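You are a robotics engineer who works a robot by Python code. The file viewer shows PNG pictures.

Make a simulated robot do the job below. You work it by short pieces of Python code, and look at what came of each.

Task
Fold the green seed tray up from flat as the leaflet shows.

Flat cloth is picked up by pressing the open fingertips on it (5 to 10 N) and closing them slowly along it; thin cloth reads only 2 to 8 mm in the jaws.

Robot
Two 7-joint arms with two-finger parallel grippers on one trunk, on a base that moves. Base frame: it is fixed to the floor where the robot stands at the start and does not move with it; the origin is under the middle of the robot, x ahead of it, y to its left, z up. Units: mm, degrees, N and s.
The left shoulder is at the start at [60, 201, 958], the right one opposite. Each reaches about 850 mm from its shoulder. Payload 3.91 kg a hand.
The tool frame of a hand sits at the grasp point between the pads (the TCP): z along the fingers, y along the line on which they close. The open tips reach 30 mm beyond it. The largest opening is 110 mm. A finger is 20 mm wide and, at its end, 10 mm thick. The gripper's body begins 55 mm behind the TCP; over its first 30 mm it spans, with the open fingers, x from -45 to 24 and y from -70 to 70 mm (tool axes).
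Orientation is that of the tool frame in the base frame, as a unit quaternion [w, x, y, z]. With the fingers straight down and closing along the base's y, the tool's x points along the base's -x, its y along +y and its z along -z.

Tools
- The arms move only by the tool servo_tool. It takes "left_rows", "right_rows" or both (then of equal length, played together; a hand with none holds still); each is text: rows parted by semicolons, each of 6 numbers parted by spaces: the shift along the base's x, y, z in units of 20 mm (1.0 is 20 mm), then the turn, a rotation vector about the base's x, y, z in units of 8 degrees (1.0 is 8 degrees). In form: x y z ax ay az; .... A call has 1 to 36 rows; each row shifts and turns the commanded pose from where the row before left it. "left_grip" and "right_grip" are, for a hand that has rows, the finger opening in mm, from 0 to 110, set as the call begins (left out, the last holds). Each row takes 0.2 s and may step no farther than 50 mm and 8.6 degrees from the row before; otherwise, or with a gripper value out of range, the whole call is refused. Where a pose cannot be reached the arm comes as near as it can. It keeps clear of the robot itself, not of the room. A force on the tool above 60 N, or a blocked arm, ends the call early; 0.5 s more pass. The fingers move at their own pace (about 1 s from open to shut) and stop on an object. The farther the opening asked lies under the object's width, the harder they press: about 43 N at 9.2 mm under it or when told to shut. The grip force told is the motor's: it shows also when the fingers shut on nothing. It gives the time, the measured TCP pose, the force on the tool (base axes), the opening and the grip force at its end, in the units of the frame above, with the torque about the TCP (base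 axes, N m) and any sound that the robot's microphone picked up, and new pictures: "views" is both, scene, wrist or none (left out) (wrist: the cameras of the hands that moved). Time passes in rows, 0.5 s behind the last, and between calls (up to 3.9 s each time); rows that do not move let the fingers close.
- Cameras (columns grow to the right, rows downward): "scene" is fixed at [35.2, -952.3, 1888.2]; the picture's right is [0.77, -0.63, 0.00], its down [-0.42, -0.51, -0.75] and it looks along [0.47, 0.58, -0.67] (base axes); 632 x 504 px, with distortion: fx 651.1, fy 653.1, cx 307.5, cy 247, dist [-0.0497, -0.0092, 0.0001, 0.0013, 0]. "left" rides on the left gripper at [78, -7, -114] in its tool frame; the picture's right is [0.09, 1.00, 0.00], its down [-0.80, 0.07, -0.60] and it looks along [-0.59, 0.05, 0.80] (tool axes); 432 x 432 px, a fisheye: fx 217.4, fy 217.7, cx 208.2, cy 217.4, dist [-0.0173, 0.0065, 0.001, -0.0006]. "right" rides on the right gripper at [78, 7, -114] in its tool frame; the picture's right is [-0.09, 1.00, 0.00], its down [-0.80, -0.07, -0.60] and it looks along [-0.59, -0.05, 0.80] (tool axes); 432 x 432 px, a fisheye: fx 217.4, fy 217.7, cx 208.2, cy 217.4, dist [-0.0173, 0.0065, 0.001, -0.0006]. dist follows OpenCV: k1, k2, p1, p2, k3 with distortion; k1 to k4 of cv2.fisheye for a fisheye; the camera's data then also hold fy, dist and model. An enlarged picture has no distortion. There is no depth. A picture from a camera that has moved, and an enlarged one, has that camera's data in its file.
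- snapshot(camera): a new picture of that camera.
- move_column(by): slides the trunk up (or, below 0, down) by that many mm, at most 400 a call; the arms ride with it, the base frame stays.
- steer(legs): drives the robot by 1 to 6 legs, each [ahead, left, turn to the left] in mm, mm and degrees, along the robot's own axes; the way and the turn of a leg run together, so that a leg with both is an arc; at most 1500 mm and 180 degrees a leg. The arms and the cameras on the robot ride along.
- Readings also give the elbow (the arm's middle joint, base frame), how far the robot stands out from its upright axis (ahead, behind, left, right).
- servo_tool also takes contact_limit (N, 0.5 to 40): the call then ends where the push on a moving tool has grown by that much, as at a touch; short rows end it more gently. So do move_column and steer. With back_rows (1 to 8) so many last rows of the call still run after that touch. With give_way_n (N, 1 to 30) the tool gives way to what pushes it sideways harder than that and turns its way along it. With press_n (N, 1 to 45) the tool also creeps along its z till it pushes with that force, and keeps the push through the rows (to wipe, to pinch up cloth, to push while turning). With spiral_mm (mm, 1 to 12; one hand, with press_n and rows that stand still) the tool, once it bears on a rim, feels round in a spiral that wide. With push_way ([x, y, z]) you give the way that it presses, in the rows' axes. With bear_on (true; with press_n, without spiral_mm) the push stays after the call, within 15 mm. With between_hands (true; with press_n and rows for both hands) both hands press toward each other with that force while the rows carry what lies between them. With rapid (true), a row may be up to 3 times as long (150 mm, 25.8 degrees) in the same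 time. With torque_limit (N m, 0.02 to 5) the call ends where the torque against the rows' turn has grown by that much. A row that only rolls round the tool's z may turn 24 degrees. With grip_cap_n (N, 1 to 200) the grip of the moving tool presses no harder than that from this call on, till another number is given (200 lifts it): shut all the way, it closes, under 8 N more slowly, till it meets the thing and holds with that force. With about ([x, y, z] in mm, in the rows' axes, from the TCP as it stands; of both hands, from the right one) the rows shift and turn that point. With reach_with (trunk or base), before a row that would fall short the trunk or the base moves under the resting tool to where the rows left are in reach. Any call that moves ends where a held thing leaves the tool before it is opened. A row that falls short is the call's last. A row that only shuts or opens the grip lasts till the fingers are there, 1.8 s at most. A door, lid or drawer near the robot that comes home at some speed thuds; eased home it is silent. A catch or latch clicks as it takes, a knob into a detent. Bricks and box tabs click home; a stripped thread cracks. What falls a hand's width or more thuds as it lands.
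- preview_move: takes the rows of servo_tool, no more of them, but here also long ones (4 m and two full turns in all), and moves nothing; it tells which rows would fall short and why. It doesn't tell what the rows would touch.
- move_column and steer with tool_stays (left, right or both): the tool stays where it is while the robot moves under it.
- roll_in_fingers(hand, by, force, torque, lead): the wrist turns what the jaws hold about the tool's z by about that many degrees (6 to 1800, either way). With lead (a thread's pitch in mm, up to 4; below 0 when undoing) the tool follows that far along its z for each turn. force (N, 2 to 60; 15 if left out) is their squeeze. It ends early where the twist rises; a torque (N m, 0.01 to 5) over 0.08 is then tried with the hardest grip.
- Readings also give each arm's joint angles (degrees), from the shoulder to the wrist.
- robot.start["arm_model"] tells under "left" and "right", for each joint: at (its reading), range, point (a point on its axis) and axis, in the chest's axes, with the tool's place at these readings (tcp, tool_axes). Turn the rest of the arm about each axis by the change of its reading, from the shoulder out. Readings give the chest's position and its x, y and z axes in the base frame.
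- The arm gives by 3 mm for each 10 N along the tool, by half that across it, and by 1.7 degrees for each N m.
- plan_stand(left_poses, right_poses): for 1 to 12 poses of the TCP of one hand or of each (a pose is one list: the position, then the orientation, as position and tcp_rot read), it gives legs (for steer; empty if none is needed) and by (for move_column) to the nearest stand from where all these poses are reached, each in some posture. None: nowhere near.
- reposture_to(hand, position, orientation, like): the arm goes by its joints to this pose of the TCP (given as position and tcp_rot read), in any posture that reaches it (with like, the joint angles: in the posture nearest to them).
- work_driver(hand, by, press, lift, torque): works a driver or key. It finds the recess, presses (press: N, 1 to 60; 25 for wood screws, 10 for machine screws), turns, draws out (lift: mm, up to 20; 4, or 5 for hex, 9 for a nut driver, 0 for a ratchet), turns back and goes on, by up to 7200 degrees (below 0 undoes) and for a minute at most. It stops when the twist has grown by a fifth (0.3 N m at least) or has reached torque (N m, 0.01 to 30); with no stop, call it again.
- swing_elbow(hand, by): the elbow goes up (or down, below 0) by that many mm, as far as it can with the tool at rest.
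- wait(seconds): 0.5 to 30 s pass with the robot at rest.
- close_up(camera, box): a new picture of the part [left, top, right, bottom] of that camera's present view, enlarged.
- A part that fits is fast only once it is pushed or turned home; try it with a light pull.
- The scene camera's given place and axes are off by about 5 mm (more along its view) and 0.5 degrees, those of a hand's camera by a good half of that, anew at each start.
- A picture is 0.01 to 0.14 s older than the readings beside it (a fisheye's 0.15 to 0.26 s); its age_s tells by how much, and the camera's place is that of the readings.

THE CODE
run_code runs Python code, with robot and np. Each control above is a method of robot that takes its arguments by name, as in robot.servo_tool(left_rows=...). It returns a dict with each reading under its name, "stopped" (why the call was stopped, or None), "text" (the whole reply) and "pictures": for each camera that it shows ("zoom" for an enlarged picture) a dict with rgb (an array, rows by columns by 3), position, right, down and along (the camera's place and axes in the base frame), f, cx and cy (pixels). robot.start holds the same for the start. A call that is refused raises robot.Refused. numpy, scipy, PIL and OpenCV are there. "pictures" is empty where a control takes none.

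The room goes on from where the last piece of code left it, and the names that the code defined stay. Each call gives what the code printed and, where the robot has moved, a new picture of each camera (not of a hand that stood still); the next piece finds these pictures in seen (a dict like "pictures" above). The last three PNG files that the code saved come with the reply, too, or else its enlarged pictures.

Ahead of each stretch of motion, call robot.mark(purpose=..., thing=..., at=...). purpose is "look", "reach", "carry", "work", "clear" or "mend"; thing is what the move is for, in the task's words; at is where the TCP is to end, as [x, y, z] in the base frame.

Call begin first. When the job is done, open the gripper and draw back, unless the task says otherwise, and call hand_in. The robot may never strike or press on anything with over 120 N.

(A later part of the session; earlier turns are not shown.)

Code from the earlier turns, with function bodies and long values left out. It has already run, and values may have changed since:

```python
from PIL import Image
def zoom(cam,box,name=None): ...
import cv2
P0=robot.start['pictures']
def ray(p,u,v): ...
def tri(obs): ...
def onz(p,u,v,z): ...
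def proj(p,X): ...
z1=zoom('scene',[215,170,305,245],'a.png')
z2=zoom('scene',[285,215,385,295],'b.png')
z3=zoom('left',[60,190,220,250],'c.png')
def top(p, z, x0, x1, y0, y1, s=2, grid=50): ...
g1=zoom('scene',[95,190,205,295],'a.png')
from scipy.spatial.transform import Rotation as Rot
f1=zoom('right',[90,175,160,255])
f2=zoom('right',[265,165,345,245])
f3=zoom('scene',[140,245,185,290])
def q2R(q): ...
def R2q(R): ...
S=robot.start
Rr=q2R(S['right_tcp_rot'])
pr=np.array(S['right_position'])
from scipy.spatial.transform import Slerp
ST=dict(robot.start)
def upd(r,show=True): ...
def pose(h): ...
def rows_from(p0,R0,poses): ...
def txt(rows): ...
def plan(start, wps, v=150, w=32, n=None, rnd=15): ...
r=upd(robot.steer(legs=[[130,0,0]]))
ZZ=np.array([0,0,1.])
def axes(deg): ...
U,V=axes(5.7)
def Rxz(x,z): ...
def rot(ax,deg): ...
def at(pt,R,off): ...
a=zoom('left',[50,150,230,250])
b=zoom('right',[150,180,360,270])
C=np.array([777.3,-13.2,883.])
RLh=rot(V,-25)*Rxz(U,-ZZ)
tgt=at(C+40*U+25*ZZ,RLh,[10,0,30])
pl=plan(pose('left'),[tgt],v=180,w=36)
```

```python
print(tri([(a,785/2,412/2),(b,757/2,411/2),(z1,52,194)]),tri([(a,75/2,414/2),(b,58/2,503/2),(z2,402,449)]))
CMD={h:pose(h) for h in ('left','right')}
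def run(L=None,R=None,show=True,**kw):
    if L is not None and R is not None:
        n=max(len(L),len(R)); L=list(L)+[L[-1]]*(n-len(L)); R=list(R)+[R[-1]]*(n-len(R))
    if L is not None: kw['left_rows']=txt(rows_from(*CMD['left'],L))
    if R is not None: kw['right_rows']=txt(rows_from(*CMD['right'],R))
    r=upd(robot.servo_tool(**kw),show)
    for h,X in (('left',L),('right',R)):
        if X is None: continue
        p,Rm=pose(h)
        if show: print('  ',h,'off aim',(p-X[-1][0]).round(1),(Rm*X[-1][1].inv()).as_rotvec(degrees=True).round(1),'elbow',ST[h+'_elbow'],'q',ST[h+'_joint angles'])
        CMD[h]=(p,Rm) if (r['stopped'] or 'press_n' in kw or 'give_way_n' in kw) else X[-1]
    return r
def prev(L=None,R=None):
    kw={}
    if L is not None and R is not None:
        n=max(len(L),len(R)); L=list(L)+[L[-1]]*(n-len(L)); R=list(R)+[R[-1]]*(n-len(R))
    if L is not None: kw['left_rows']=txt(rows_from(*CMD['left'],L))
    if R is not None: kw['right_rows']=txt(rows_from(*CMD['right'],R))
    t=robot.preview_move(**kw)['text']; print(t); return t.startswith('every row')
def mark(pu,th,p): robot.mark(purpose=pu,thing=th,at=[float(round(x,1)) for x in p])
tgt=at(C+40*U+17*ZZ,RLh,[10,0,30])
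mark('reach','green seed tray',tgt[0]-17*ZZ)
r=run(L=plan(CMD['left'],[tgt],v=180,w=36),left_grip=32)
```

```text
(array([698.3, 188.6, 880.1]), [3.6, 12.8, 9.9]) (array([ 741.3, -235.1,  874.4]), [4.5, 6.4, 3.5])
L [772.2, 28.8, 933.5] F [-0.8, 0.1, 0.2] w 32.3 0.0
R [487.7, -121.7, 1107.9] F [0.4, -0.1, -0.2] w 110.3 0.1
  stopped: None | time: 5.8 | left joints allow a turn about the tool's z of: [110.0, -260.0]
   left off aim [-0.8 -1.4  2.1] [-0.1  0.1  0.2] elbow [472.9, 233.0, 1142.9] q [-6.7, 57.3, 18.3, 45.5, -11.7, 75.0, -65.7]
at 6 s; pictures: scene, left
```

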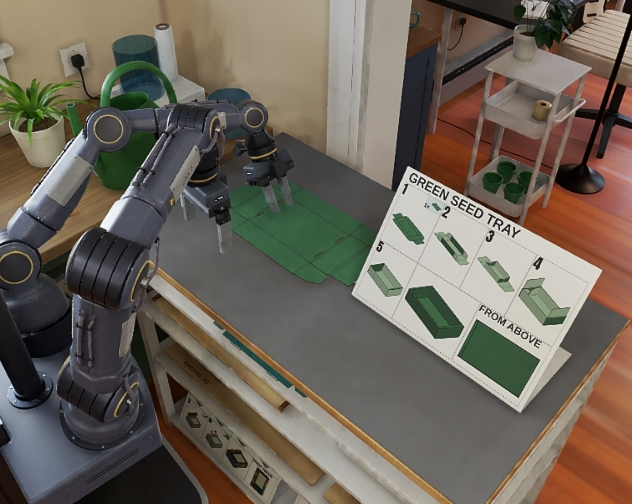

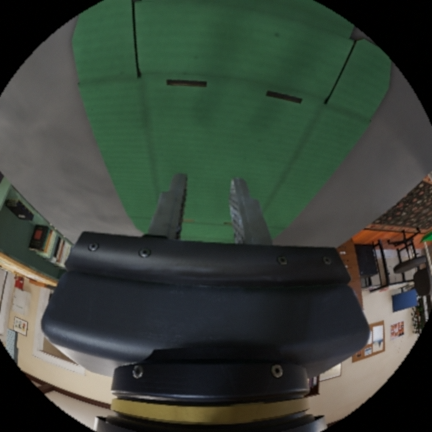

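```python
hovL=seen['left']; hovPose=pose('left')
hz1=zoom('left',[60,0,240,150]); hz2=zoom('left',[240,0,420,150]); hz3=zoom('left',[130,150,290,260])
p,R=CMD['left']
r=run(L=[(p-ZZ*4*(i+1),R) for i in range(9)],contact_limit=4)
p,R=pose('left'); print('tip',(p+R.apply([10,0,30])).round(1))
```

```text
L [770.9, 30.4, 897.7] F [-0.1, -0.2, -0.1] w 32.3 0.1
R [487.7, -121.7, 1107.9] F [0.6, 0.9, 0.0] w 110.3 0.1
  stopped: None | time: 8.0 | left joints allow a turn about the tool's z of: [120.0, -260.0]
   left off aim [-2.1  0.2  2.3] [-0.1  0.1  0.2] elbow [478.7, 240.5, 1132.3] q [-5.0, 58.4, 18.1, 49.7, -11.9, 69.8, -66.7]
tip [771.2  26.7 866.3]
at 8 s; pictures: scene, left, 034_zoom.png, 035_zoom.png, 036_zoom.png
```

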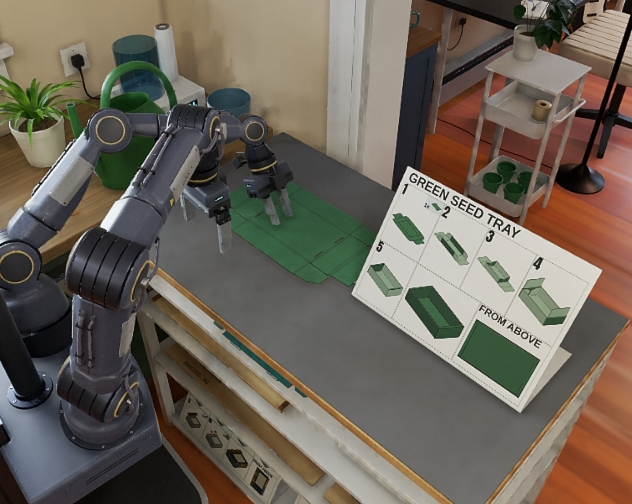

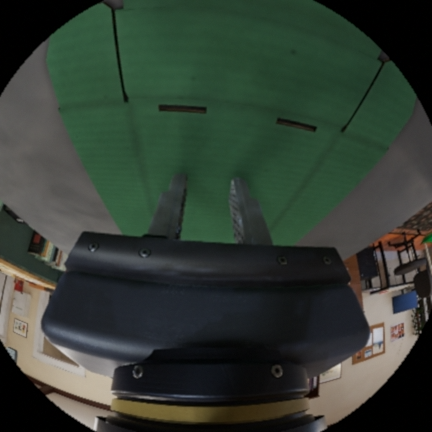

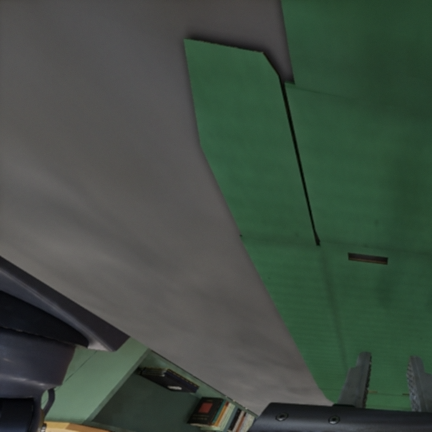

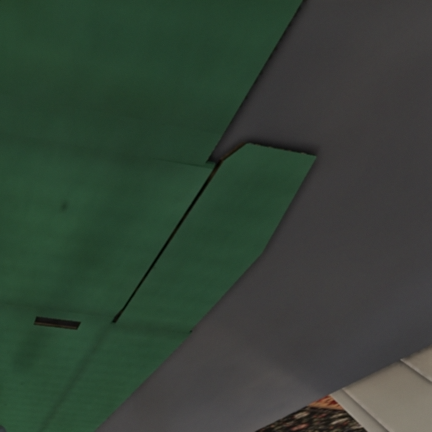

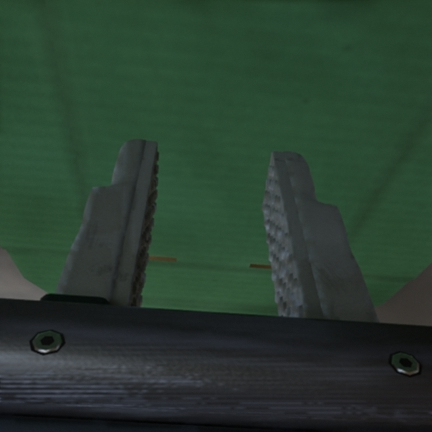

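```python
lowL=seen['left']
for A,B,s in (((139,77),(126,101),(235,339)),((325,103),(342,131),(507,176)),((167,82),(159,108),(282,320)),((207,84),(206,110),(340,286)),((267,93),(277,121),(422,234)),((301,101),(316,129),(478,201))):
    print(tri([(hovL,*A),(lowL,*B)]),tri([(hovL,*A),(lowL,*B),(z1,*s)]))
p,R=pose('left')
s=zoom('scene',[235,170,315,235])
im=s['rgb'].copy()
for t in ([10,16,30],[-10,16,30],[10,-16,30],[-10,-16,30]):
    uv=proj(s,p+R.apply(t))[0]; cv2.circle(im,tuple(int(x) for x in uv),3,(255,0,0),-1)
Image.fromarray(im).save('a.png')
print(lowL['position'],p+R.apply([78,-7,-114]))
```

```text
(array([708.3,  71.3, 848.9]), [0.6, 0.6]) (array([712.8,  88.5, 874.9]), [4.8, 5.5, 9.5])
(array([851. ,  87.9, 856. ]), [0.3, 0.3]) (array([833.4,  99.2, 881. ]), [1.4, 3.4, 2.6])
(array([731.5,  72.4, 856.4]), [0.7, 0.7]) (array([731.2,  86.7, 876.7]), [4.4, 4.7, 8.5])
(array([759.7,  75.5, 856.8]), [0.4, 0.4]) (array([755.9,  89.4, 878.7]), [3.7, 2.7, 5.7])
(array([802.2,  80.6, 859.7]), [0.2, 0.2]) (array([792.3,  92.9, 881.6]), [2.7, 1.2, 2.1])
(array([830.8,  82.2, 857.3]), [0.5, 0.5]) (array([816.6,  94.4, 881.4]), [1.7, 2.7, 1.4])
[752.5 147.3 967.4] [751.8231824  148.05569301 967.8584844 ]
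at 8 s; pictures: a.png
```

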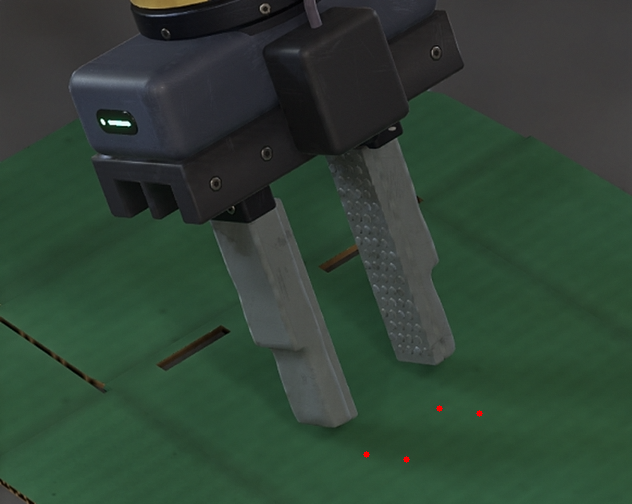

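```python
calS=[(s,pose('left'),ST['left_gripper_width'])]
p,R=CMD['left']
mark('reach','green seed tray',p-9*ZZ)
r=run(L=[(p-ZZ*2*(i+1),R) for i in range(10)],contact_limit=4)
p,R=pose('left'); print('tip',(p+R.apply([10,0,30])).round(1))
```

```text
L [772.7, 29.6, 894.8] F [0.0, -0.5, -0.2] w 32.3 0.2
R [487.8, -121.7, 1107.8] F [0.7, -0.2, -0.3] w 110.3 0.0
  stopped: stopped in row 5 (left hand): the force on the tool changed by as much as was asked; the commanded pose now lies on the row's line, as far along as the tool got | time: 9.4 | left joints allow a turn about the tool's z of: [120.0, -260.0] | stopped in row 5 (left hand): the force on the tool changed by as much as was asked; the commanded pose now lies on the row's line, as far along as the tool got
   left off aim [-0.3 -0.6 19.4] [-0.1  0.1  0.2] elbow [480.5, 237.5, 1129.0] q [-4.9, 58.7, 18.0, 49.6, -11.9, 69.6, -66.8]
tip [773.   25.9 863.4]
at 9 s; pictures: scene
```

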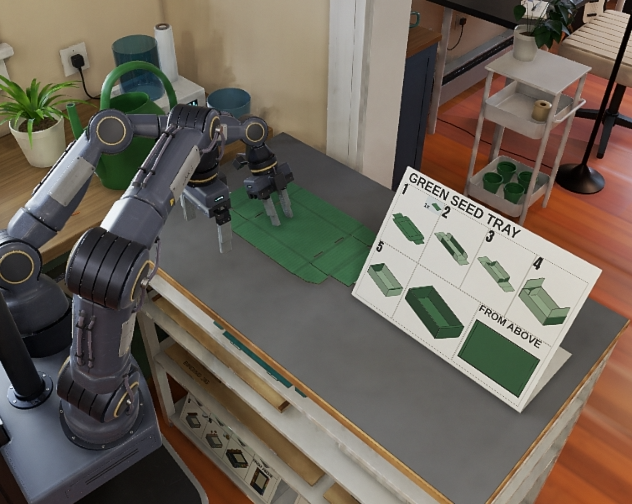

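```python
from scipy.optimize import least_squares
ZT=862.
# feature observations: name -> [(camkey,pic,u,v)]
F={'nl':[('s',z1,235,339),('l',hz1,319,245),('l',a,603/2,401/2),('l',lowL,126,101)],
   'fl':[('s',z1,507,176),('l',hz2,114,322),('l',a,623/2,572/2),('l',lowL,342,131)],
   'ear_nl':[('s',z1,55,303),('l',hz1,184,39),('l',a,696/2,351/2),('r',b,680/2,367/2)],
   'ear_nl2':[('s',z1,114,269),('l',hz1,263,52)],
   'ear_nl3':[('s',z1,73,353),('l',hz1,199,143),('l',a,655/2,331/2)],
   'ear_fl':[('s',z1,462,69),('l',hz2,317,155)],
   'ear_fl2':[('s',z1,407,99),('l',hz2,248,143)],
   'ear_fl3':[('s',z1,526,80),('l',hz2,263,254)],
   'wall_nl':[('s',z1,129,404),('l',hz1,240,238),('l',a,586/2,324/2)],
   'wall_fl':[('s',z1,602,118),('l',hz2,192,333)],
   'tip_nl':[('s',z1,52,194),('l',a,785/2,412/2),('r',b,757/2,411/2),('l',z3,400,239)],
   'tip_fl':[('s',z1,291,58),('l',a,783/2,564/2)],
   'tip_nr':[('s',z2,402,449),('l',a,75/2,414/2),('r',b,58/2,503/2)],
   'ear_nr':[('s',z2,213,433),('l',a,127/2,351/2),('r',b,117/2,447/2),('l',z3,62,212)],
   'wall_nr':[('s',z2,52,372),('l',a,220/2,325/2),('r',b,210/2,410/2)],
   'nr':[('s',z2,156,301),('l',a,253/2,402/2),('r',b,223/2,472/2)]}
MOUNT={'l':(np.array([78,-7,-114.]),),'r':(np.array([78,7,-114.]),)}
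def cor(p,x):
    B=np.stack([p['right'],p['down'],p['along']],1); B2=B@Rot.from_rotvec(np.radians(x[:3])).as_matrix()
    q=dict(p); q['position']=p['position']+B@x[3:6]; q['right'],q['down'],q['along']=B2.T; return q
def toolpt(pic,key,R,t):  # tool point in base, consistent with the picture's own camera pose
    return pic['position']+R.apply(np.array(t,float)-MOUNT[key][0])
Rl0=q2R([-0.002,-0.001,1,0]); Rr0=q2R(S['right_tcp_rot'])
K=[('r',f1,415/1.5,109/1.5,toolpt(f1,'r',Rr0,[10,-55.1,30])),('r',f1,466/1.5,264/1.5,toolpt(f1,'r',Rr0,[-10,-55.1,30])),
   ('r',f2,104/1.5,138/1.5,toolpt(f2,'r',Rr0,[10,55.1,30])),('r',f2,86/1.5,283/1.5,toolpt(f2,'r',Rr0,[-10,55.1,30])),
   ('l',a,492/2,336/2,toolpt(a,'l',Rl0,[10,-55,30])),('l',a,503/2,422/2,toolpt(a,'l',Rl0,[-10,-55,30])),
   ('l',hz3,157,141,toolpt(hz3,'l',hovPose[1],[10,-16.1,30])),('l',hz3,272,151,toolpt(hz3,'l',hovPose[1],[10,16.1,30])),
   ('s',s,397,360,calS[0][1][0]+calS[0][1][1].apply([10,16.1,30])),('s',s,435,365,calS[0][1][0]+calS[0][1][1].apply([-10,16.1,30])),('s',s,357,415,calS[0][1][0]+calS[0][1][1].apply([-10,-16.1,30])),
   ('s',g1,205,293,pr+Rr0.apply([10,55.1,30])),('s',g1,249,272,pr+Rr0.apply([-10,55.1,30]))]
names=list(F); IDX={'s':0,'l':6,'r':12}
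def res(x,det=False):
    out=[]
    def e(k,p,u,v,X):
        o,d=ray(cor(p,x[IDX[k]:IDX[k]+6]),u,v); dist=np.linalg.norm(X-o); return np.cross(X-o,d)/(0.7 if k=='s' else 0.5+dist*0.003)
    for i,n in enumerate(names):
        X=np.r_[x[18+2*i:20+2*i],ZT]
        for o in F[n]:
            out.append(e(*o,X))
            if det: print(n,o[0],np.linalg.norm(out[-1]).round(1),end='; ')
    for o in K:
        out.append(e(*o)*(1 if o[0]=='s' else 2))
        if det: print('K',o[0],np.linalg.norm(out[-1]).round(1),end='; ')
    out.append(x[:18]/np.array([.5]*3+[5,5,9]+[.3]*3+[2.5,2.5,4]+[.3]*3+[2.5,2.5,4]))
    return np.concatenate(out)
x0=np.r_[np.zeros(18),np.concatenate([onz(*F[n][0][1:],870)[:2] for n in names])]
so=least_squares(res,x0); res(so.x,True); print()
CAL={'scene':so.x[:6],'left':so.x[6:12],'right':so.x[12:18]}; print({k:v.round(2) for k,v in CAL.items()})
FP={n:np.r_[so.x[18+2*i:20+2*i],ZT] for i,n in enumerate(names)}
FP['fr']=onz(cor(z2,CAL['scene']),409,124,ZT);FP['wall_fr']=onz(cor(z2,CAL['scene']),497,63,ZT)
C=(FP['nl']+FP['fl']+FP['nr']+FP['fr'])/4; d=FP['nl']+FP['fl']-FP['nr']-FP['fr']; ang=np.degrees(np.arctan2(-d[0],d[1])); U,V=axes(ang); print(C,ang)
for n in FP: print(n,round((FP[n]-C)@U,1),round((FP[n]-C)@V,1))
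```

```text
nl s 0.7; nl l 0.6; nl l 0.9; nl l 1.1; fl s 0.5; fl l 0.4; fl l 0.2; fl l 1.1; ear_nl s 0.7; ear_nl l 0.4; ear_nl l 0.2; ear_nl r 0.7; ear_nl2 s 0.4; ear_nl2 l 0.3; ear_nl3 s 0.9; ear_nl3 l 1.0; ear_nl3 l 1.0; ear_fl s 0.3; ear_fl l 0.5; ear_fl2 s 0.4; ear_fl2 l 0.5; ear_fl3 s 1.0; ear_fl3 l 1.6; wall_nl s 0.6; wall_nl l 0.9; wall_nl l 0.5; wall_fl s 0.3; wall_fl l 0.6; tip_nl s 0.2; tip_nl l 0.3; tip_nl r 0.7; tip_nl l 1.2; tip_fl s 0.1; tip_fl l 0.2; tip_nr s 0.2; tip_nr l 0.5; tip_nr r 0.7; ear_nr s 0.3; ear_nr l 0.3; ear_nr r 0.1; ear_nr l 0.9; wall_nr s 0.2; wall_nr l 0.8; wall_nr r 0.2; nr s 0.1; nr l 0.1; nr r 0.4; K r 0.9; K r 1.1; K r 0.8; K r 0.8; K l 0.8; K l 1.7; K l 1.7; K l 1.6; K s 1.4; K s 0.4; K s 1.5; K s 0.7; K s 1.1; 
{'scene': array([-0.61,  0.42,  0.37,  2.06, -2.18, 10.97]), 'left': array([-0.05, -0.15, -0.05,  0.36,  0.03, -1.31]), 'right': array([-0.12,  0.25, -0.06,  0.89, -3.14,  1.41])}
[789.26621843 -20.24830018 862.        ] 5.172713421923541
nl 106.1 -67.7
fl 105.4 67.7
ear_nl 166.8 -101.5
ear_nl2 167.0 -73.5
ear_nl3 141.8 -114.6
ear_fl 166.1 101.9
ear_fl2 166.7 73.8
ear_fl3 142.3 114.5
wall_nl 104.7 -118.9
wall_fl 104.9 118.4
tip_nl 218.3 -60.9
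tip_fl 218.5 59.8
tip_nr -218.0 -60.2
ear_nr -166.7 -101.0
wall_nr -105.3 -119.0
nr -105.9 -67.8
fr -105.6 67.8
wall_fr -105.6 117.8
at 9 s; pictures: none, as the robot has not moved
```

```python
def cz(cam,box,name=None): return cor(zoom(cam,box,name),CAL[cam])
def snap(cam): return cor(robot.snapshot(camera=cam)['pictures'][cam],CAL[cam])
sc=cor(P0['scene'],CAL['scene'])
TE=[onz(sc,*uv,859) for uv in ((109,229),(450,500))]; print(TE,[(e-C)@V for e in TE])
print('leaflet',onz(sc,352,292,859))
p,R=CMD['left']
mark('reach','green seed tray',p+13*V)
r=run(L=[(p+6*V+ZZ*0.8,R),(p+13*V,R)])
p,R=CMD['left']
tg=p-172*V+10*U
mark('carry','green seed tray',tg)
r=run(L=[(p,R)]*2+plan((p,R),[(tg,R)],v=70),press_n=10,push_way=[0,0,-1])
p,R=pose('left'); print('tip',(p+R.apply([10,0,30])).round(1))
```

```text
[array([436.52485924, 272.27025925, 859.        ]), array([ 547.40562065, -709.37323078,  859.        ])] [np.float64(-324.9318289633836), np.float64(-303.0059329397802)]
leaflet [ 744.93375444 -258.26834034  859.        ]
L [783.6, 30.3, 894.4] F [-0.8, -0.2, 1.9] w 32.3 0.1
R [487.6, -121.7, 1108.0] F [0.5, 0.1, -0.3] w 110.3 0.1
  stopped: None | time: 10.2 | left joints allow a turn about the tool's z of: [110.0, -260.0]
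   left off aim [-2.  -0.5 -0.4] [0. 0. 0.] elbow [484.6, 230.7, 1119.0] q [-5.4, 61.2, 17.9, 44.6, -12.0, 72.1, -67.6]
L [616.2, 27.1, 893.4] F [4.3, 0.7, 9.4] w 32.0 0.0
R [487.6, -121.6, 1108.0] F [0.1, -0.6, -0.2] w 110.3 0.1
  stopped: None | time: 13.8 | left joints allow a turn about the tool's z of: [150.0, -280.0]
   left off aim [ 2.8  1.9 -1.4] [-0.1 -0.4  0.2] elbow [386.3, 288.5, 1220.8] q [-2.7, 35.2, 19.8, 95.1, -10.0, 47.4, -59.4]
tip [616.8  23.4 862. ]
at 14 s; pictures: scene, left
```

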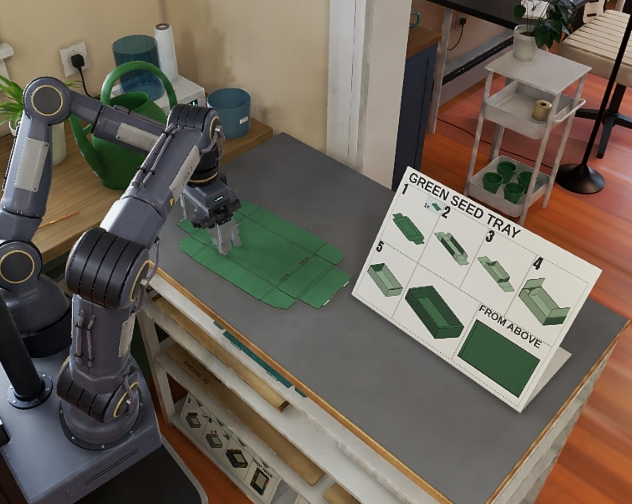

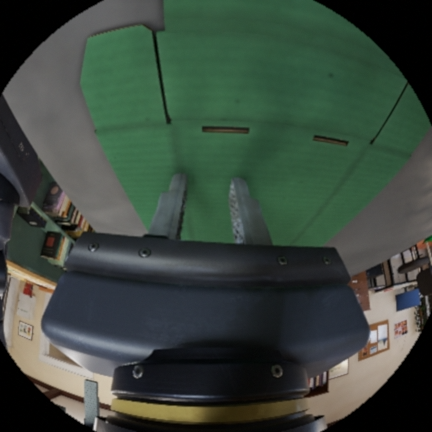

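```python
sz=cz('scene',[170,190,360,320])
Image.fromarray(top(sz,ZT,450,800,-280,240,2)).save('a.png')
pl_=snap('left'); pr_=snap('right')
Image.fromarray(top(pl_,ZT,450,800,-280,240,2)).save('b.png')
rz=cz('right',[80,130,380,290])
Image.fromarray(top(rz,ZT,450,800,-280,240,2)).save('c.png')
```

```text
at 14 s; pictures: a.png, b.png, c.png
```

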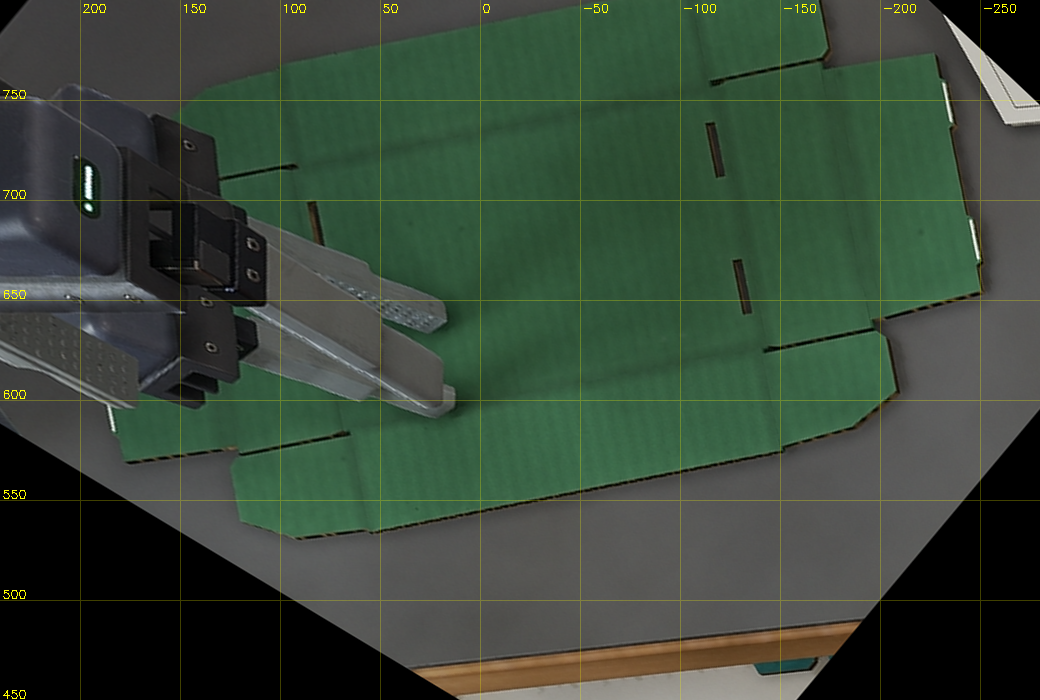

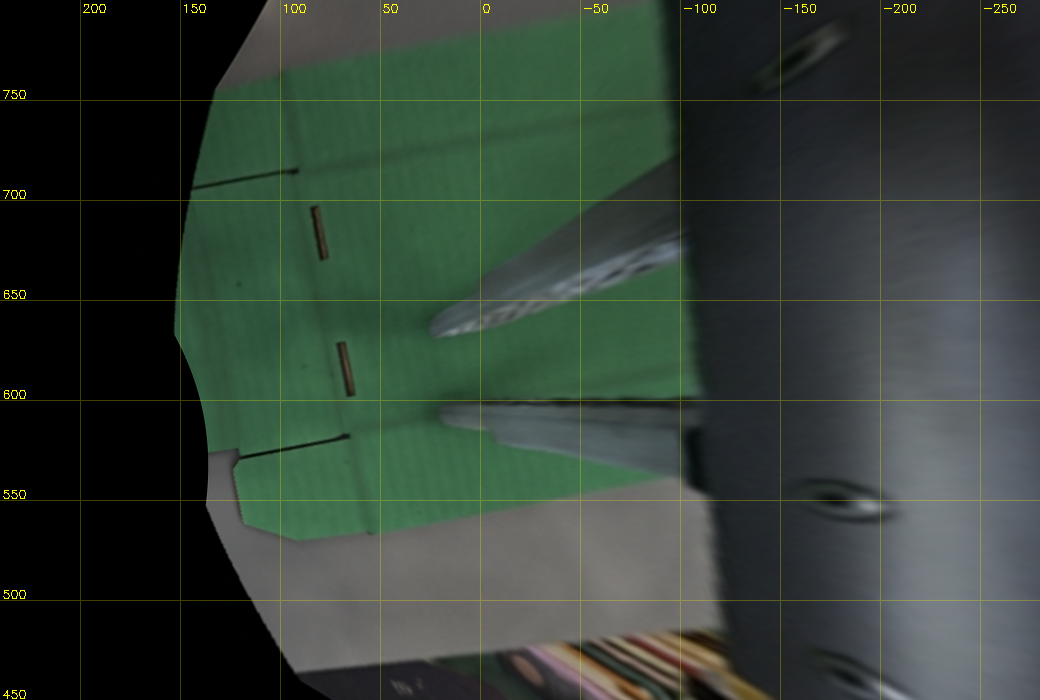

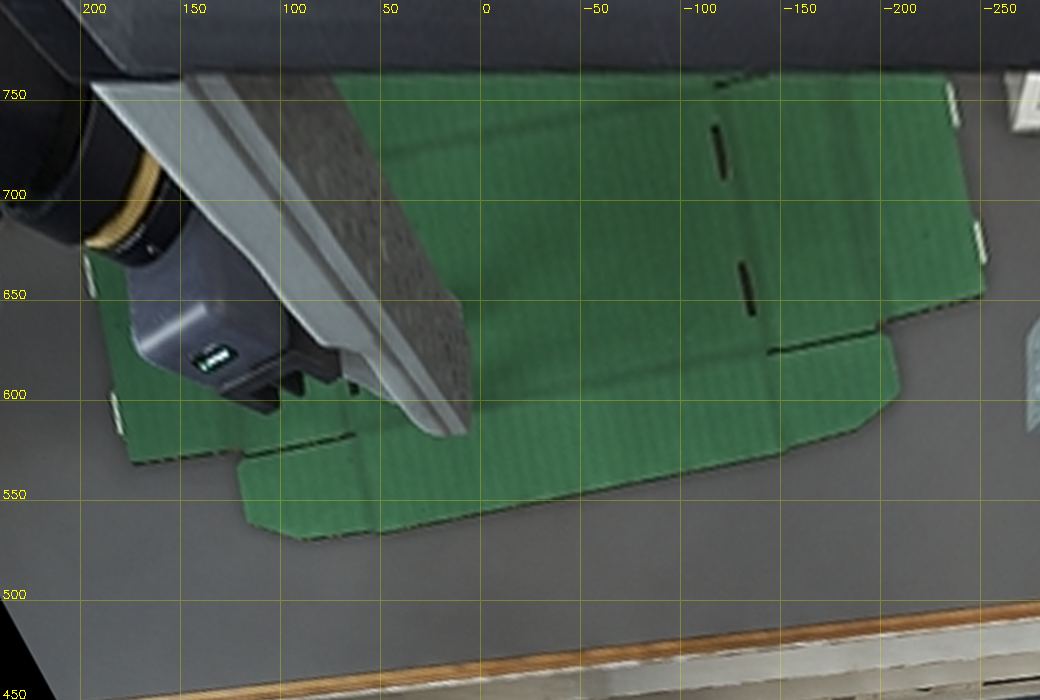

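```python
p,R=CMD['left']
tg=p+np.array([-38,38,0])
mark('carry','green seed tray',tg)
r=run(L=[(p,R)]+plan((p,R),[(tg,R)],v=45),press_n=14,push_way=[0,0,-1])
p,R=pose('left'); print('tip',(p+R.apply([10,0,30])).round(1),ST['left_ft_torque'])
sz=cz('scene',[150,190,340,320])
Image.fromarray(top(sz,ZT,450,800,-260,260,2)).save('a.png')
pl_=snap('left')
Image.fromarray(top(pl_,ZT,450,800,-260,260,2)).save('b.png')
rz=cz('right',[80,130,380,290])
Image.fromarray(top(rz,ZT,450,800,-260,260,2)).save('c.png')
```

```text
L [578.3, 62.4, 894.6] F [3.9, -4.6, 13.6] w 32.4 0.1
R [487.5, -121.9, 1107.9] F [-0.2, -0.7, 0.5] w 110.3 0.0
  stopped: None | time: 15.8 | left joints allow a turn about the tool's z of: [150.0, -290.0]
   left off aim [ 0.1 -2.7  1.2] [-0.7 -0.2  0.2] elbow [347.7, 312.1, 1231.8] q [3.2, 27.9, 21.5, 104.8, -7.6, 44.7, -63.9]
tip [579.   58.3 863.2] [-0.19, -0.05, 0.09]
at 16 s; pictures: scene, left, a.png, b.png, c.png
```

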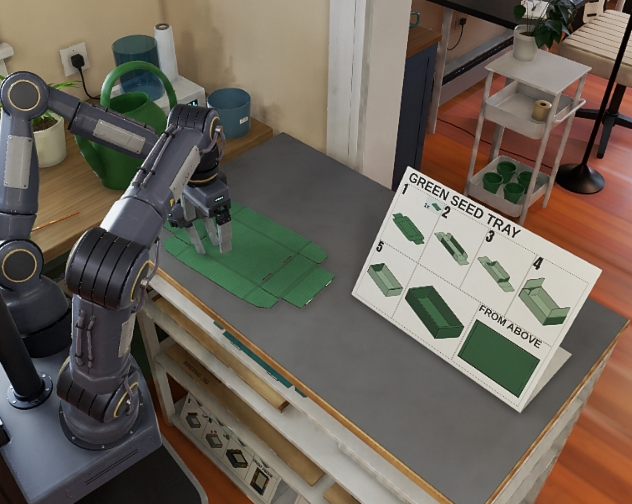

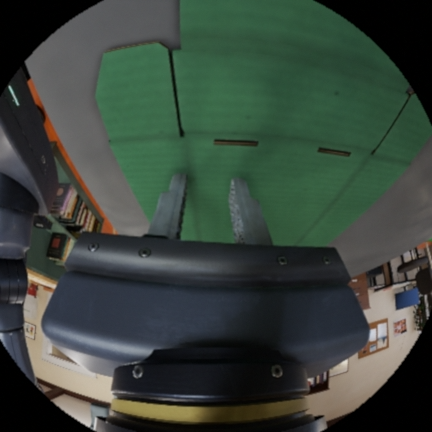

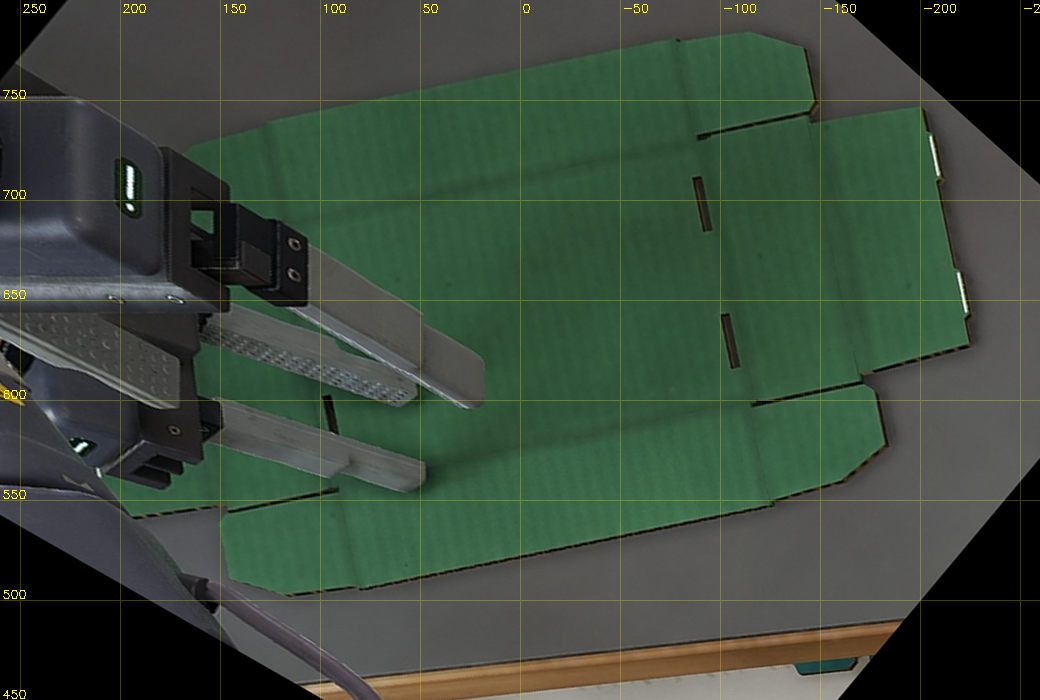

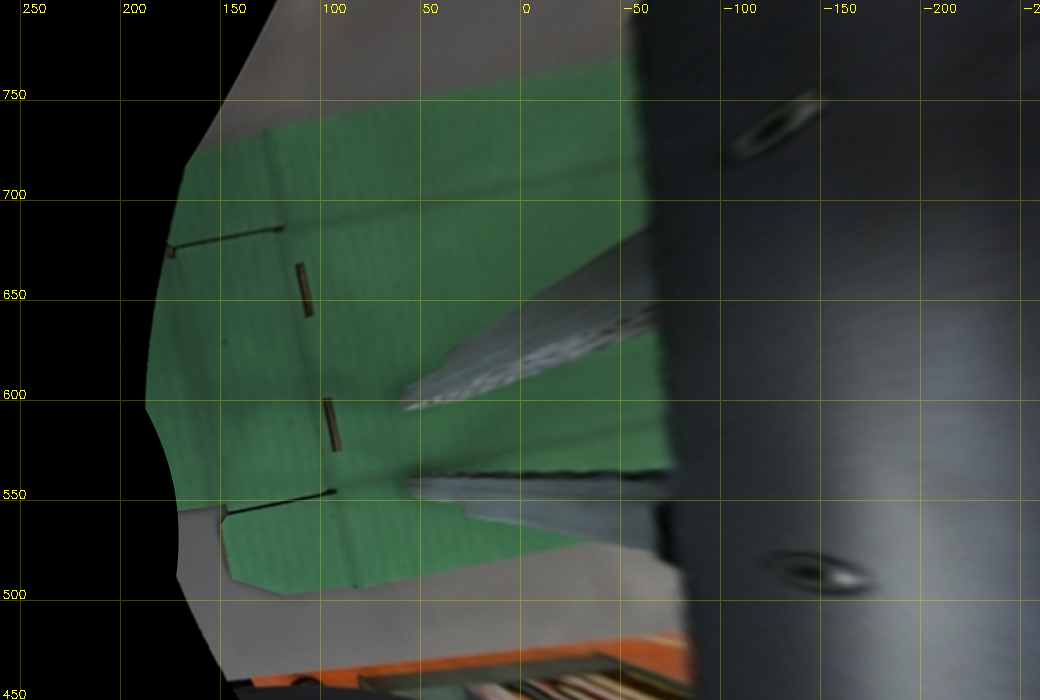

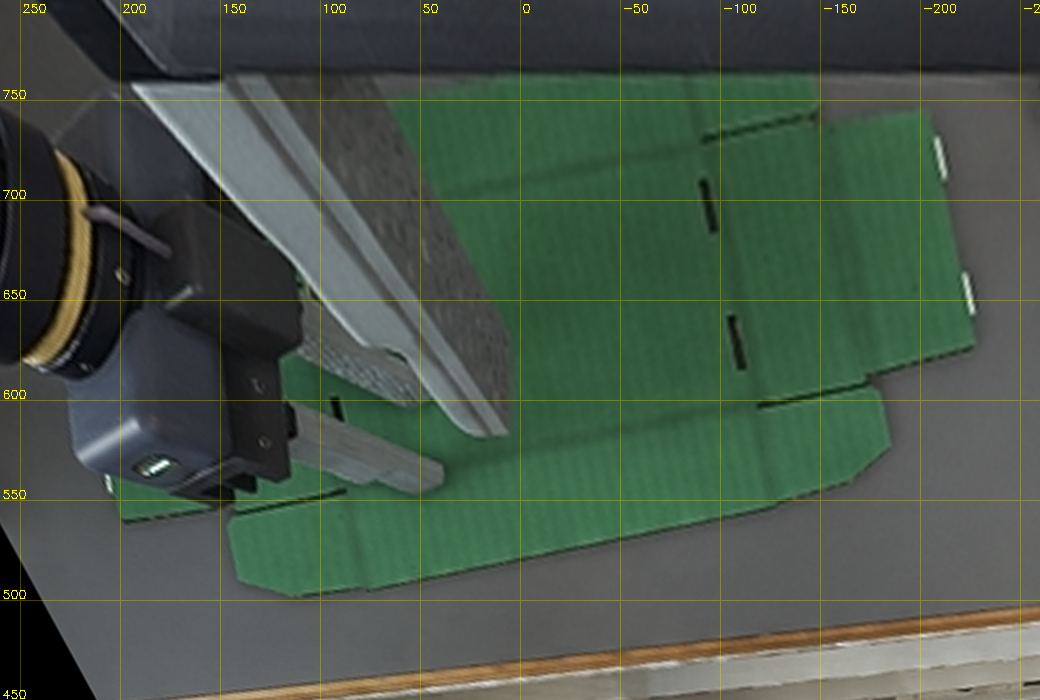

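```python
C=np.array([643,1.4,862.]); U,V=axes(11.7)
def T(u,v,h=0): return C+u*U+v*V+h*ZZ     # h: height above the card's top face
def uvh(p): d=np.array(p)-C; return np.array([d@U,d@V,d[2]]).round(1)
def tp(h,off): p,R=pose(h); return uvh(p+R.apply(off))
RLh=rot(V,-25)*Rxz(U,-ZZ)
def RRwall(sg,t=5): return Rxz(-U,-ZZ*np.cos(np.radians(t))-sg*V*np.sin(np.radians(t)))
def offR(sg,w=60): return [0,-sg*w/2,30]
p,R=CMD['left']
Rp=plan(CMD['right'],[at(T(-28,-123,8),RRwall(-1),offR(-1))],v=160,w=38)
Lp=plan((p,R),[(p+ZZ*10,R),at(T(45,0,10),RLh,[10,0,30]),at(T(45,0,2),RLh,[10,0,30])],n=8,v=60,rnd=5)
ext=[at(T(-28,sg*v,h),RRwall(sg),offR(sg)) for sg,v,h in ((-1,119,-3),(-1,100,35),(-1,67,50),(-1,38,40),(-1,60,70),(1,123,70),(1,119,-3),(1,67,50),(1,38,40))]
print(len(Rp)); prev(Lp,Rp+ext)
```

```text
15
every row is in reach
at 16 s; pictures: scene
```

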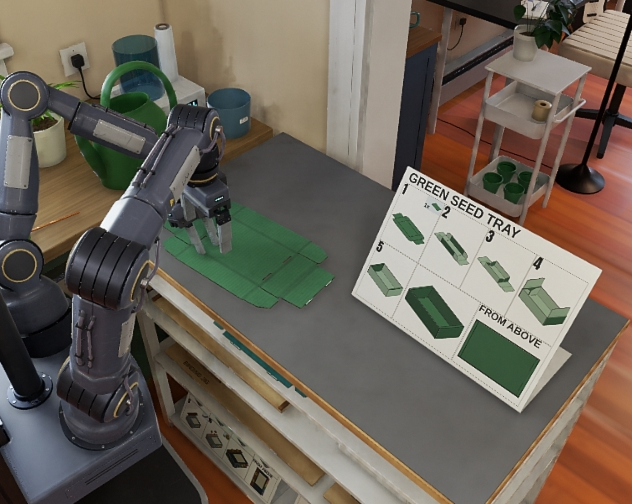

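```python
mark('reach','near long wall of the green seed tray',Rp[-1][0])
r=run(Lp,Rp,right_grip=60)
print(tp('left',[10,0,30]),tp('right',offR(-1)))
mark('work','green seed tray (hold its floor down)',CMD['left'][0])
r=run(L=[CMD['left']]*4,press_n=22,push_way=[0,0,-1],bear_on=True)
print(tp('left',[10,0,30]),tp('right',offR(-1)))
def topT(p,h=0,u0=-240,u1=240,v0=-140,v1=140,s=2.5,grid=20):
    vs=np.arange(v1,v0,-1/s); us=np.arange(u1,u0,-1/s); Vv,Uu=np.meshgrid(vs,us,indexing='ij')
    X=C+Uu.reshape(-1,1)*U+Vv.reshape(-1,1)*V+h*ZZ
    uv=proj(p,X).astype(np.float32); uv[(X-p['position'])@p['along']<1]=-9
    im=np.ascontiguousarray(cv2.remap(p['rgb'],uv[:,0].reshape(Uu.shape),uv[:,1].reshape(Uu.shape),cv2.INTER_CUBIC)); ov=im.copy()
    for v in range(int(np.ceil(v0/grid))*grid,int(v1),grid):
        r_=int(round((v1-v)*s)); cv2.line(ov,(0,r_),(im.shape[1],r_),(255,255,0),1); [cv2.putText(i,str(v),(2,r_-2),0,0.35,(255,255,0)) for i in (im,ov)]
    for u in range(int(np.ceil(u0/grid))*grid,int(u1),grid):
        c=int(round((u1-u)*s)); cv2.line(ov,(c,0),(c,im.shape[0]),(255,255,0),1); [cv2.putText(i,str(u),(c+2,12),0,0.35,(255,255,0)) for i in (im,ov)]
    return cv2.addWeighted(im,0.82,ov,0.18,0)
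def save(im,n): Image.fromarray(np.ascontiguousarray(im)).save(n)
save(topT(snap('right')),'a.png'); save(topT(snap('left')),'b.png'); e0=cz('right',[200,130,310,220],'c.png')
```

```text
L [629.0, 49.7, 893.7] F [-3.9, 1.0, 11.0] w 32.4 0.1
R [553.6, -45.7, 901.5] F [-0.5, 0.7, 0.8] w 60.3 0.0
  stopped: None | time: 19.7 | left joints allow a turn about the tool's z of: [150.0, -280.0] | right joints allow a turn about the tool's z of: [300.0, -140.0]
   left off aim [-4.1  0.7 -1.7] [ 0.5  0.5 -0.6] elbow [384.3, 289.6, 1219.0] q [-1.5, 34.7, 18.1, 93.6, -10.3, 48.1, -57.0]
   right off aim [-1.3 -0.3 -1. ] [ 0.1 -0.  -0.1] elbow [355.2, -262.9, 1250.0] q [-13.7, 30.0, 20.3, 103.4, -33.9, 59.2, -50.0]
[46.8 -4.2  0.3] [ -27.9 -124.3    7. ]
L [628.8, 49.8, 893.6] F [-3.2, 3.8, 22.0] w 32.4 0.1
R [553.6, -45.7, 901.4] F [-0.2, -0.6, 0.2] w 60.3 0.0
  stopped: None | time: 20.7 | left joints allow a turn about the tool's z of: [150.0, -280.0]
   left off aim [-4.3  0.8 -1.8] [ 0.5  0.2 -0.6] elbow [381.4, 294.2, 1220.1] q [-1.3, 34.7, 18.1, 93.8, -10.3, 47.7, -57.2]
[47.  -4.2  0.2] [ -27.9 -124.3    6.8]
at 21 s; pictures: scene, right, left, a.png, b.png, c.png
```

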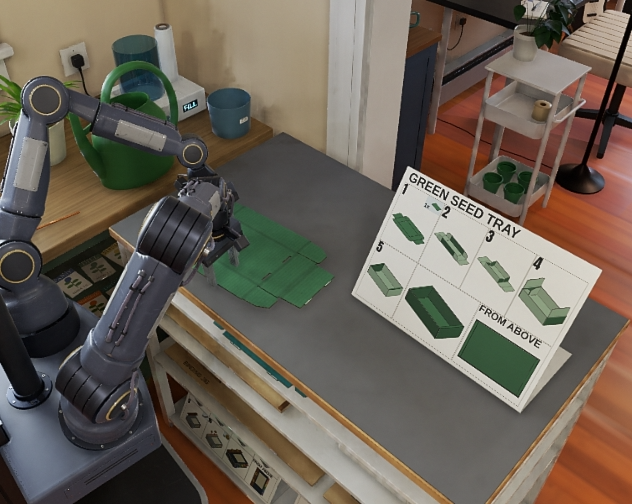

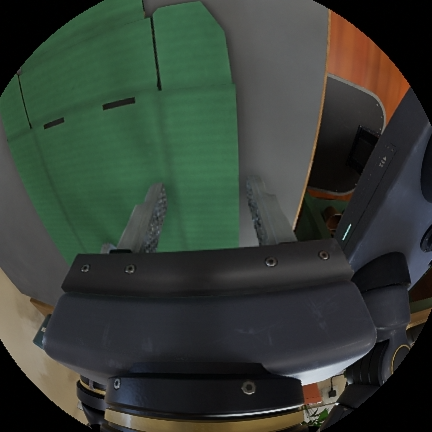

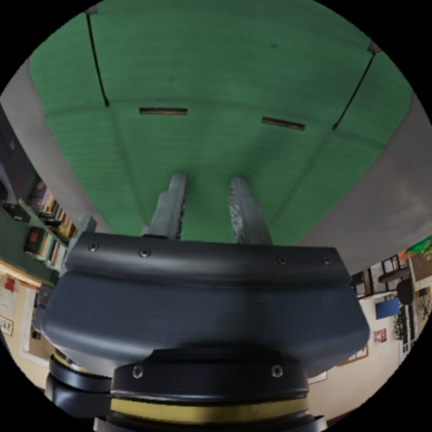

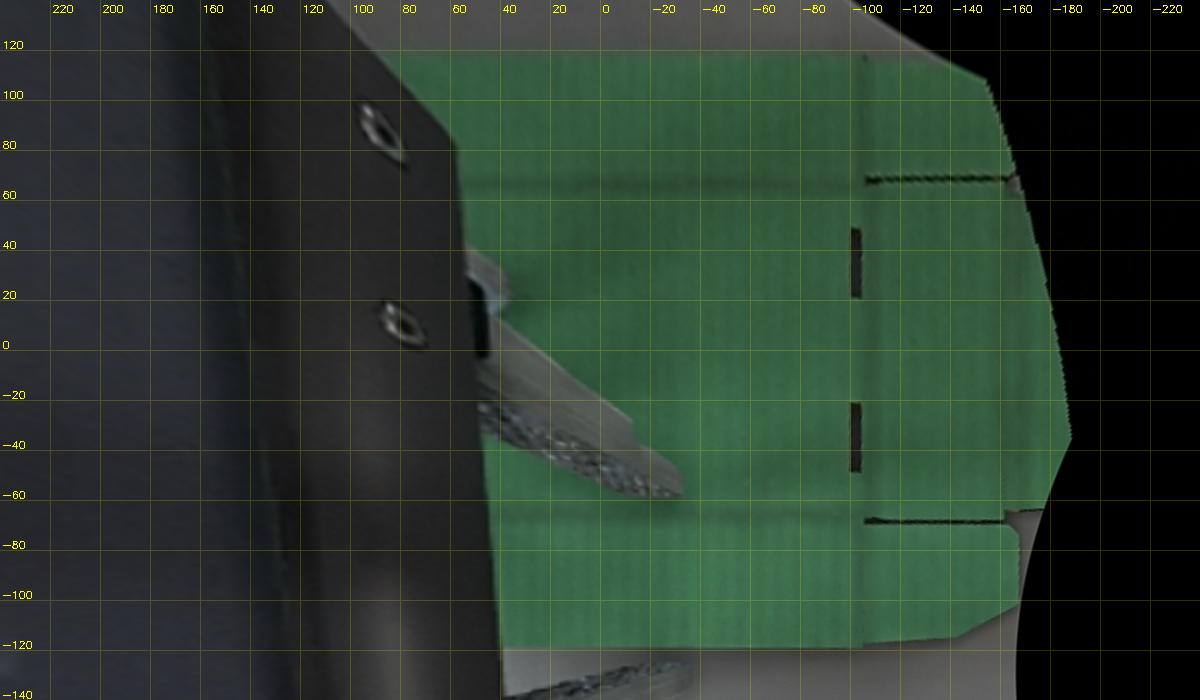

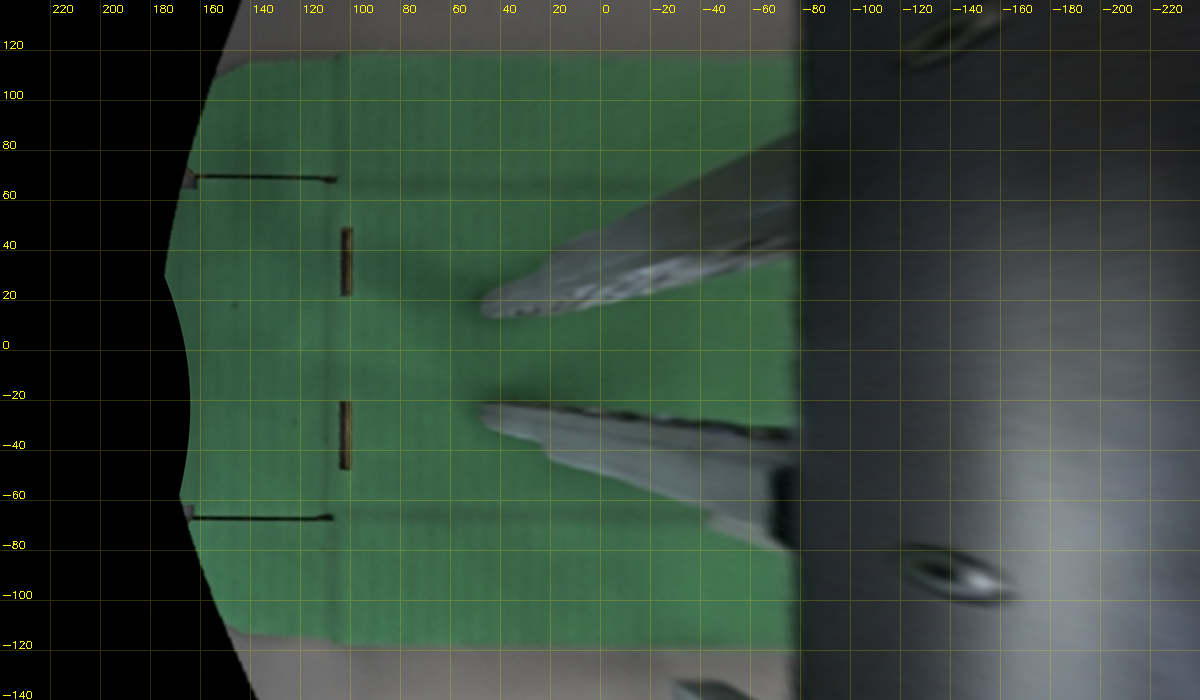

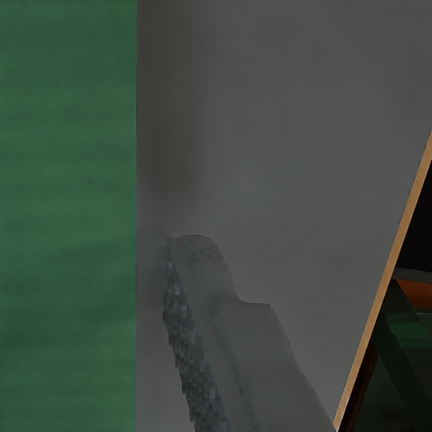

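```python
p,R=CMD['right']
mark('reach','near long wall of the green seed tray',p-10*ZZ+5*V)
r=run(R=[(p-ZZ*4+V*1.5,R),(p-ZZ*7+V*3,R)]+[(p+V*3-ZZ*(7+1.0*(i+1)),R) for i in range(9)],contact_limit=3)
print(tp('right',offR(-1)),tp('right',[0,-30,30]),ST['right_ft_torque'])
e0=cz('right',[200,130,310,220],'c.png')
```

```text
L [628.9, 49.8, 893.6] F [-3.2, 1.7, 21.1] w 32.4 0.1
R [555.4, -43.1, 894.6] F [-0.3, 1.3, 1.4] w 60.3 0.0
  stopped: stopped in row 8 (right hand): the force on the tool changed by as much as was asked; the commanded pose now lies on the row's line, as far along as the tool got | time: 22.7 | right joints allow a turn about the tool's z of: [300.0, -140.0] | stopped in row 8 (right hand): the force on the tool changed by as much as was asked; the commanded pose now lies on the row's line, as far along as the tool got
   right off aim [-2.5  1.7  8.1] [ 0.2  0.1 -0.1] elbow [361.6, -261.8, 1243.4] q [-13.6, 31.0, 19.9, 103.5, -34.5, 58.1, -49.6]
[-2.570e+01 -1.221e+02  1.000e-01] [-25.7 -62.3   5.3] [0.01, 0.01, -0.01]
at 23 s; pictures: scene, right, c.png
```

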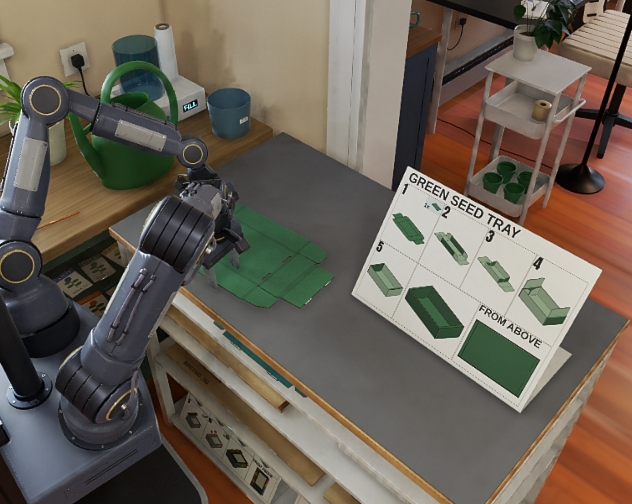

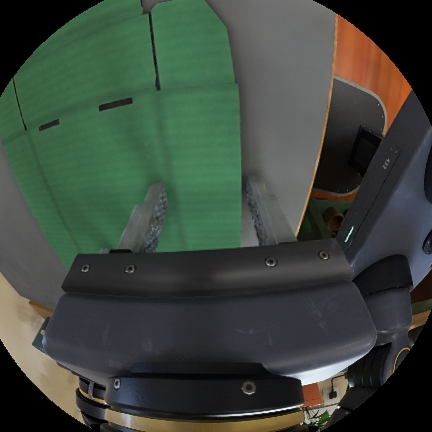

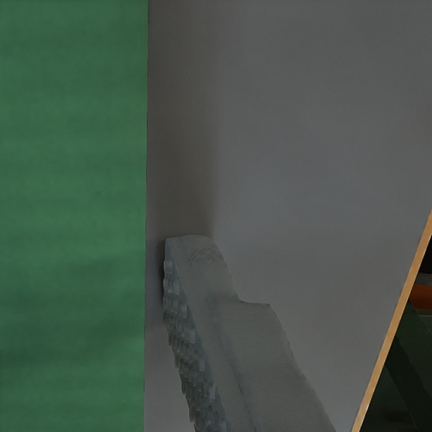

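```python
p,R=CMD['right']
def arc(p,R,sg,phis,L=51.5,phi0=0):
    c=lambda f:L*(sg*V*np.cos(np.radians(f))+ZZ*np.sin(np.radians(f)))
    return [(p+c(f)-c(phi0),R) for f in phis]
p1=p+V*3.5-0.3*ZZ
A=arc(p1,R,-1,[3,7,12,17,22,27,32,35])
mark('work','near long wall of the green seed tray',A[-1][0])
r=run(R=[(p+V*2-0.3*ZZ,R),(p1,R),(p1,R),(p1,R),(p1,R)]+A,press_n=7,push_way=list(V))
print(tp('right',offR(-1)),ST['right_ft_torque'])
e0=cz('right',[130,60,310,240],'c.png')
```

```text
L [629.5, 49.9, 893.6] F [-2.4, 2.5, 20.6] w 32.4 0.2
R [581.1, -39.2, 922.2] F [0.0, -0.2, -0.1] w 60.3 0.1
  stopped: None | time: 25.7 | right joints allow a turn about the tool's z of: [300.0, -130.0]
   right off aim [13.2  1.3 -1.6] [-0.1 -0.1 -0. ] elbow [366.3, -256.8, 1242.3] q [-13.9, 32.3, 20.5, 95.4, -33.0, 64.3, -53.1]
[-27.1 -96.1  27.7] [0.0, -0.03, -0.02]
at 26 s; pictures: scene, right, c.png
```

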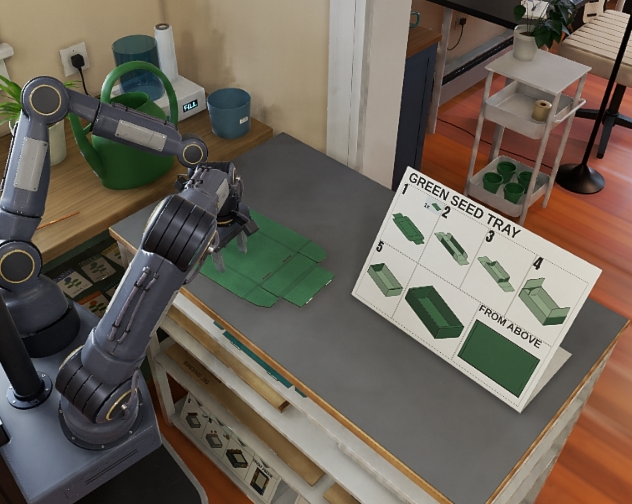

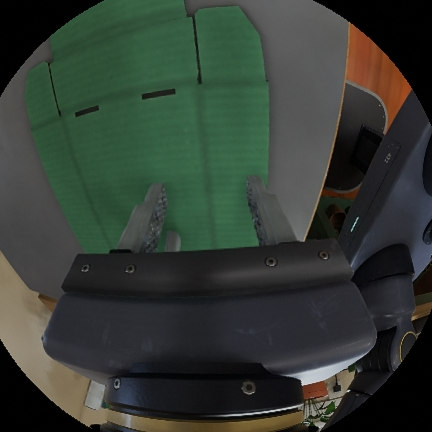

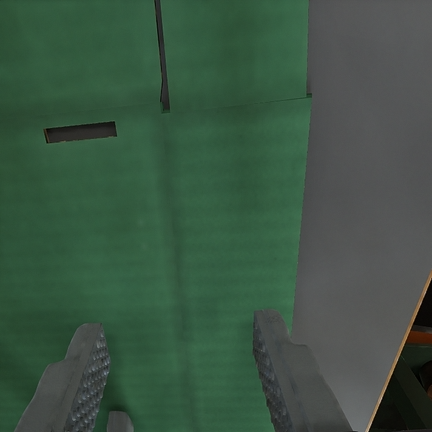

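```python
def onpl(p,u,v,n,d0):
    o,d=ray(p,u,v); return o+d*(d0-(o-C)@n)/(d@n)
print(uvh(onpl(e0,312,97,U,-105)),uvh(onz(e0,166,112,ZT)))
save(topT(snap('right')),'a.png'); save(topT(snap('left')),'b.png'); sz=cz('scene',[190,240,300,320],'c.png')
```

```text
[-105.  -118.9  -21.1] [-105.5  -64.5    0. ]
at 26 s; pictures: a.png, b.png, c.png
```

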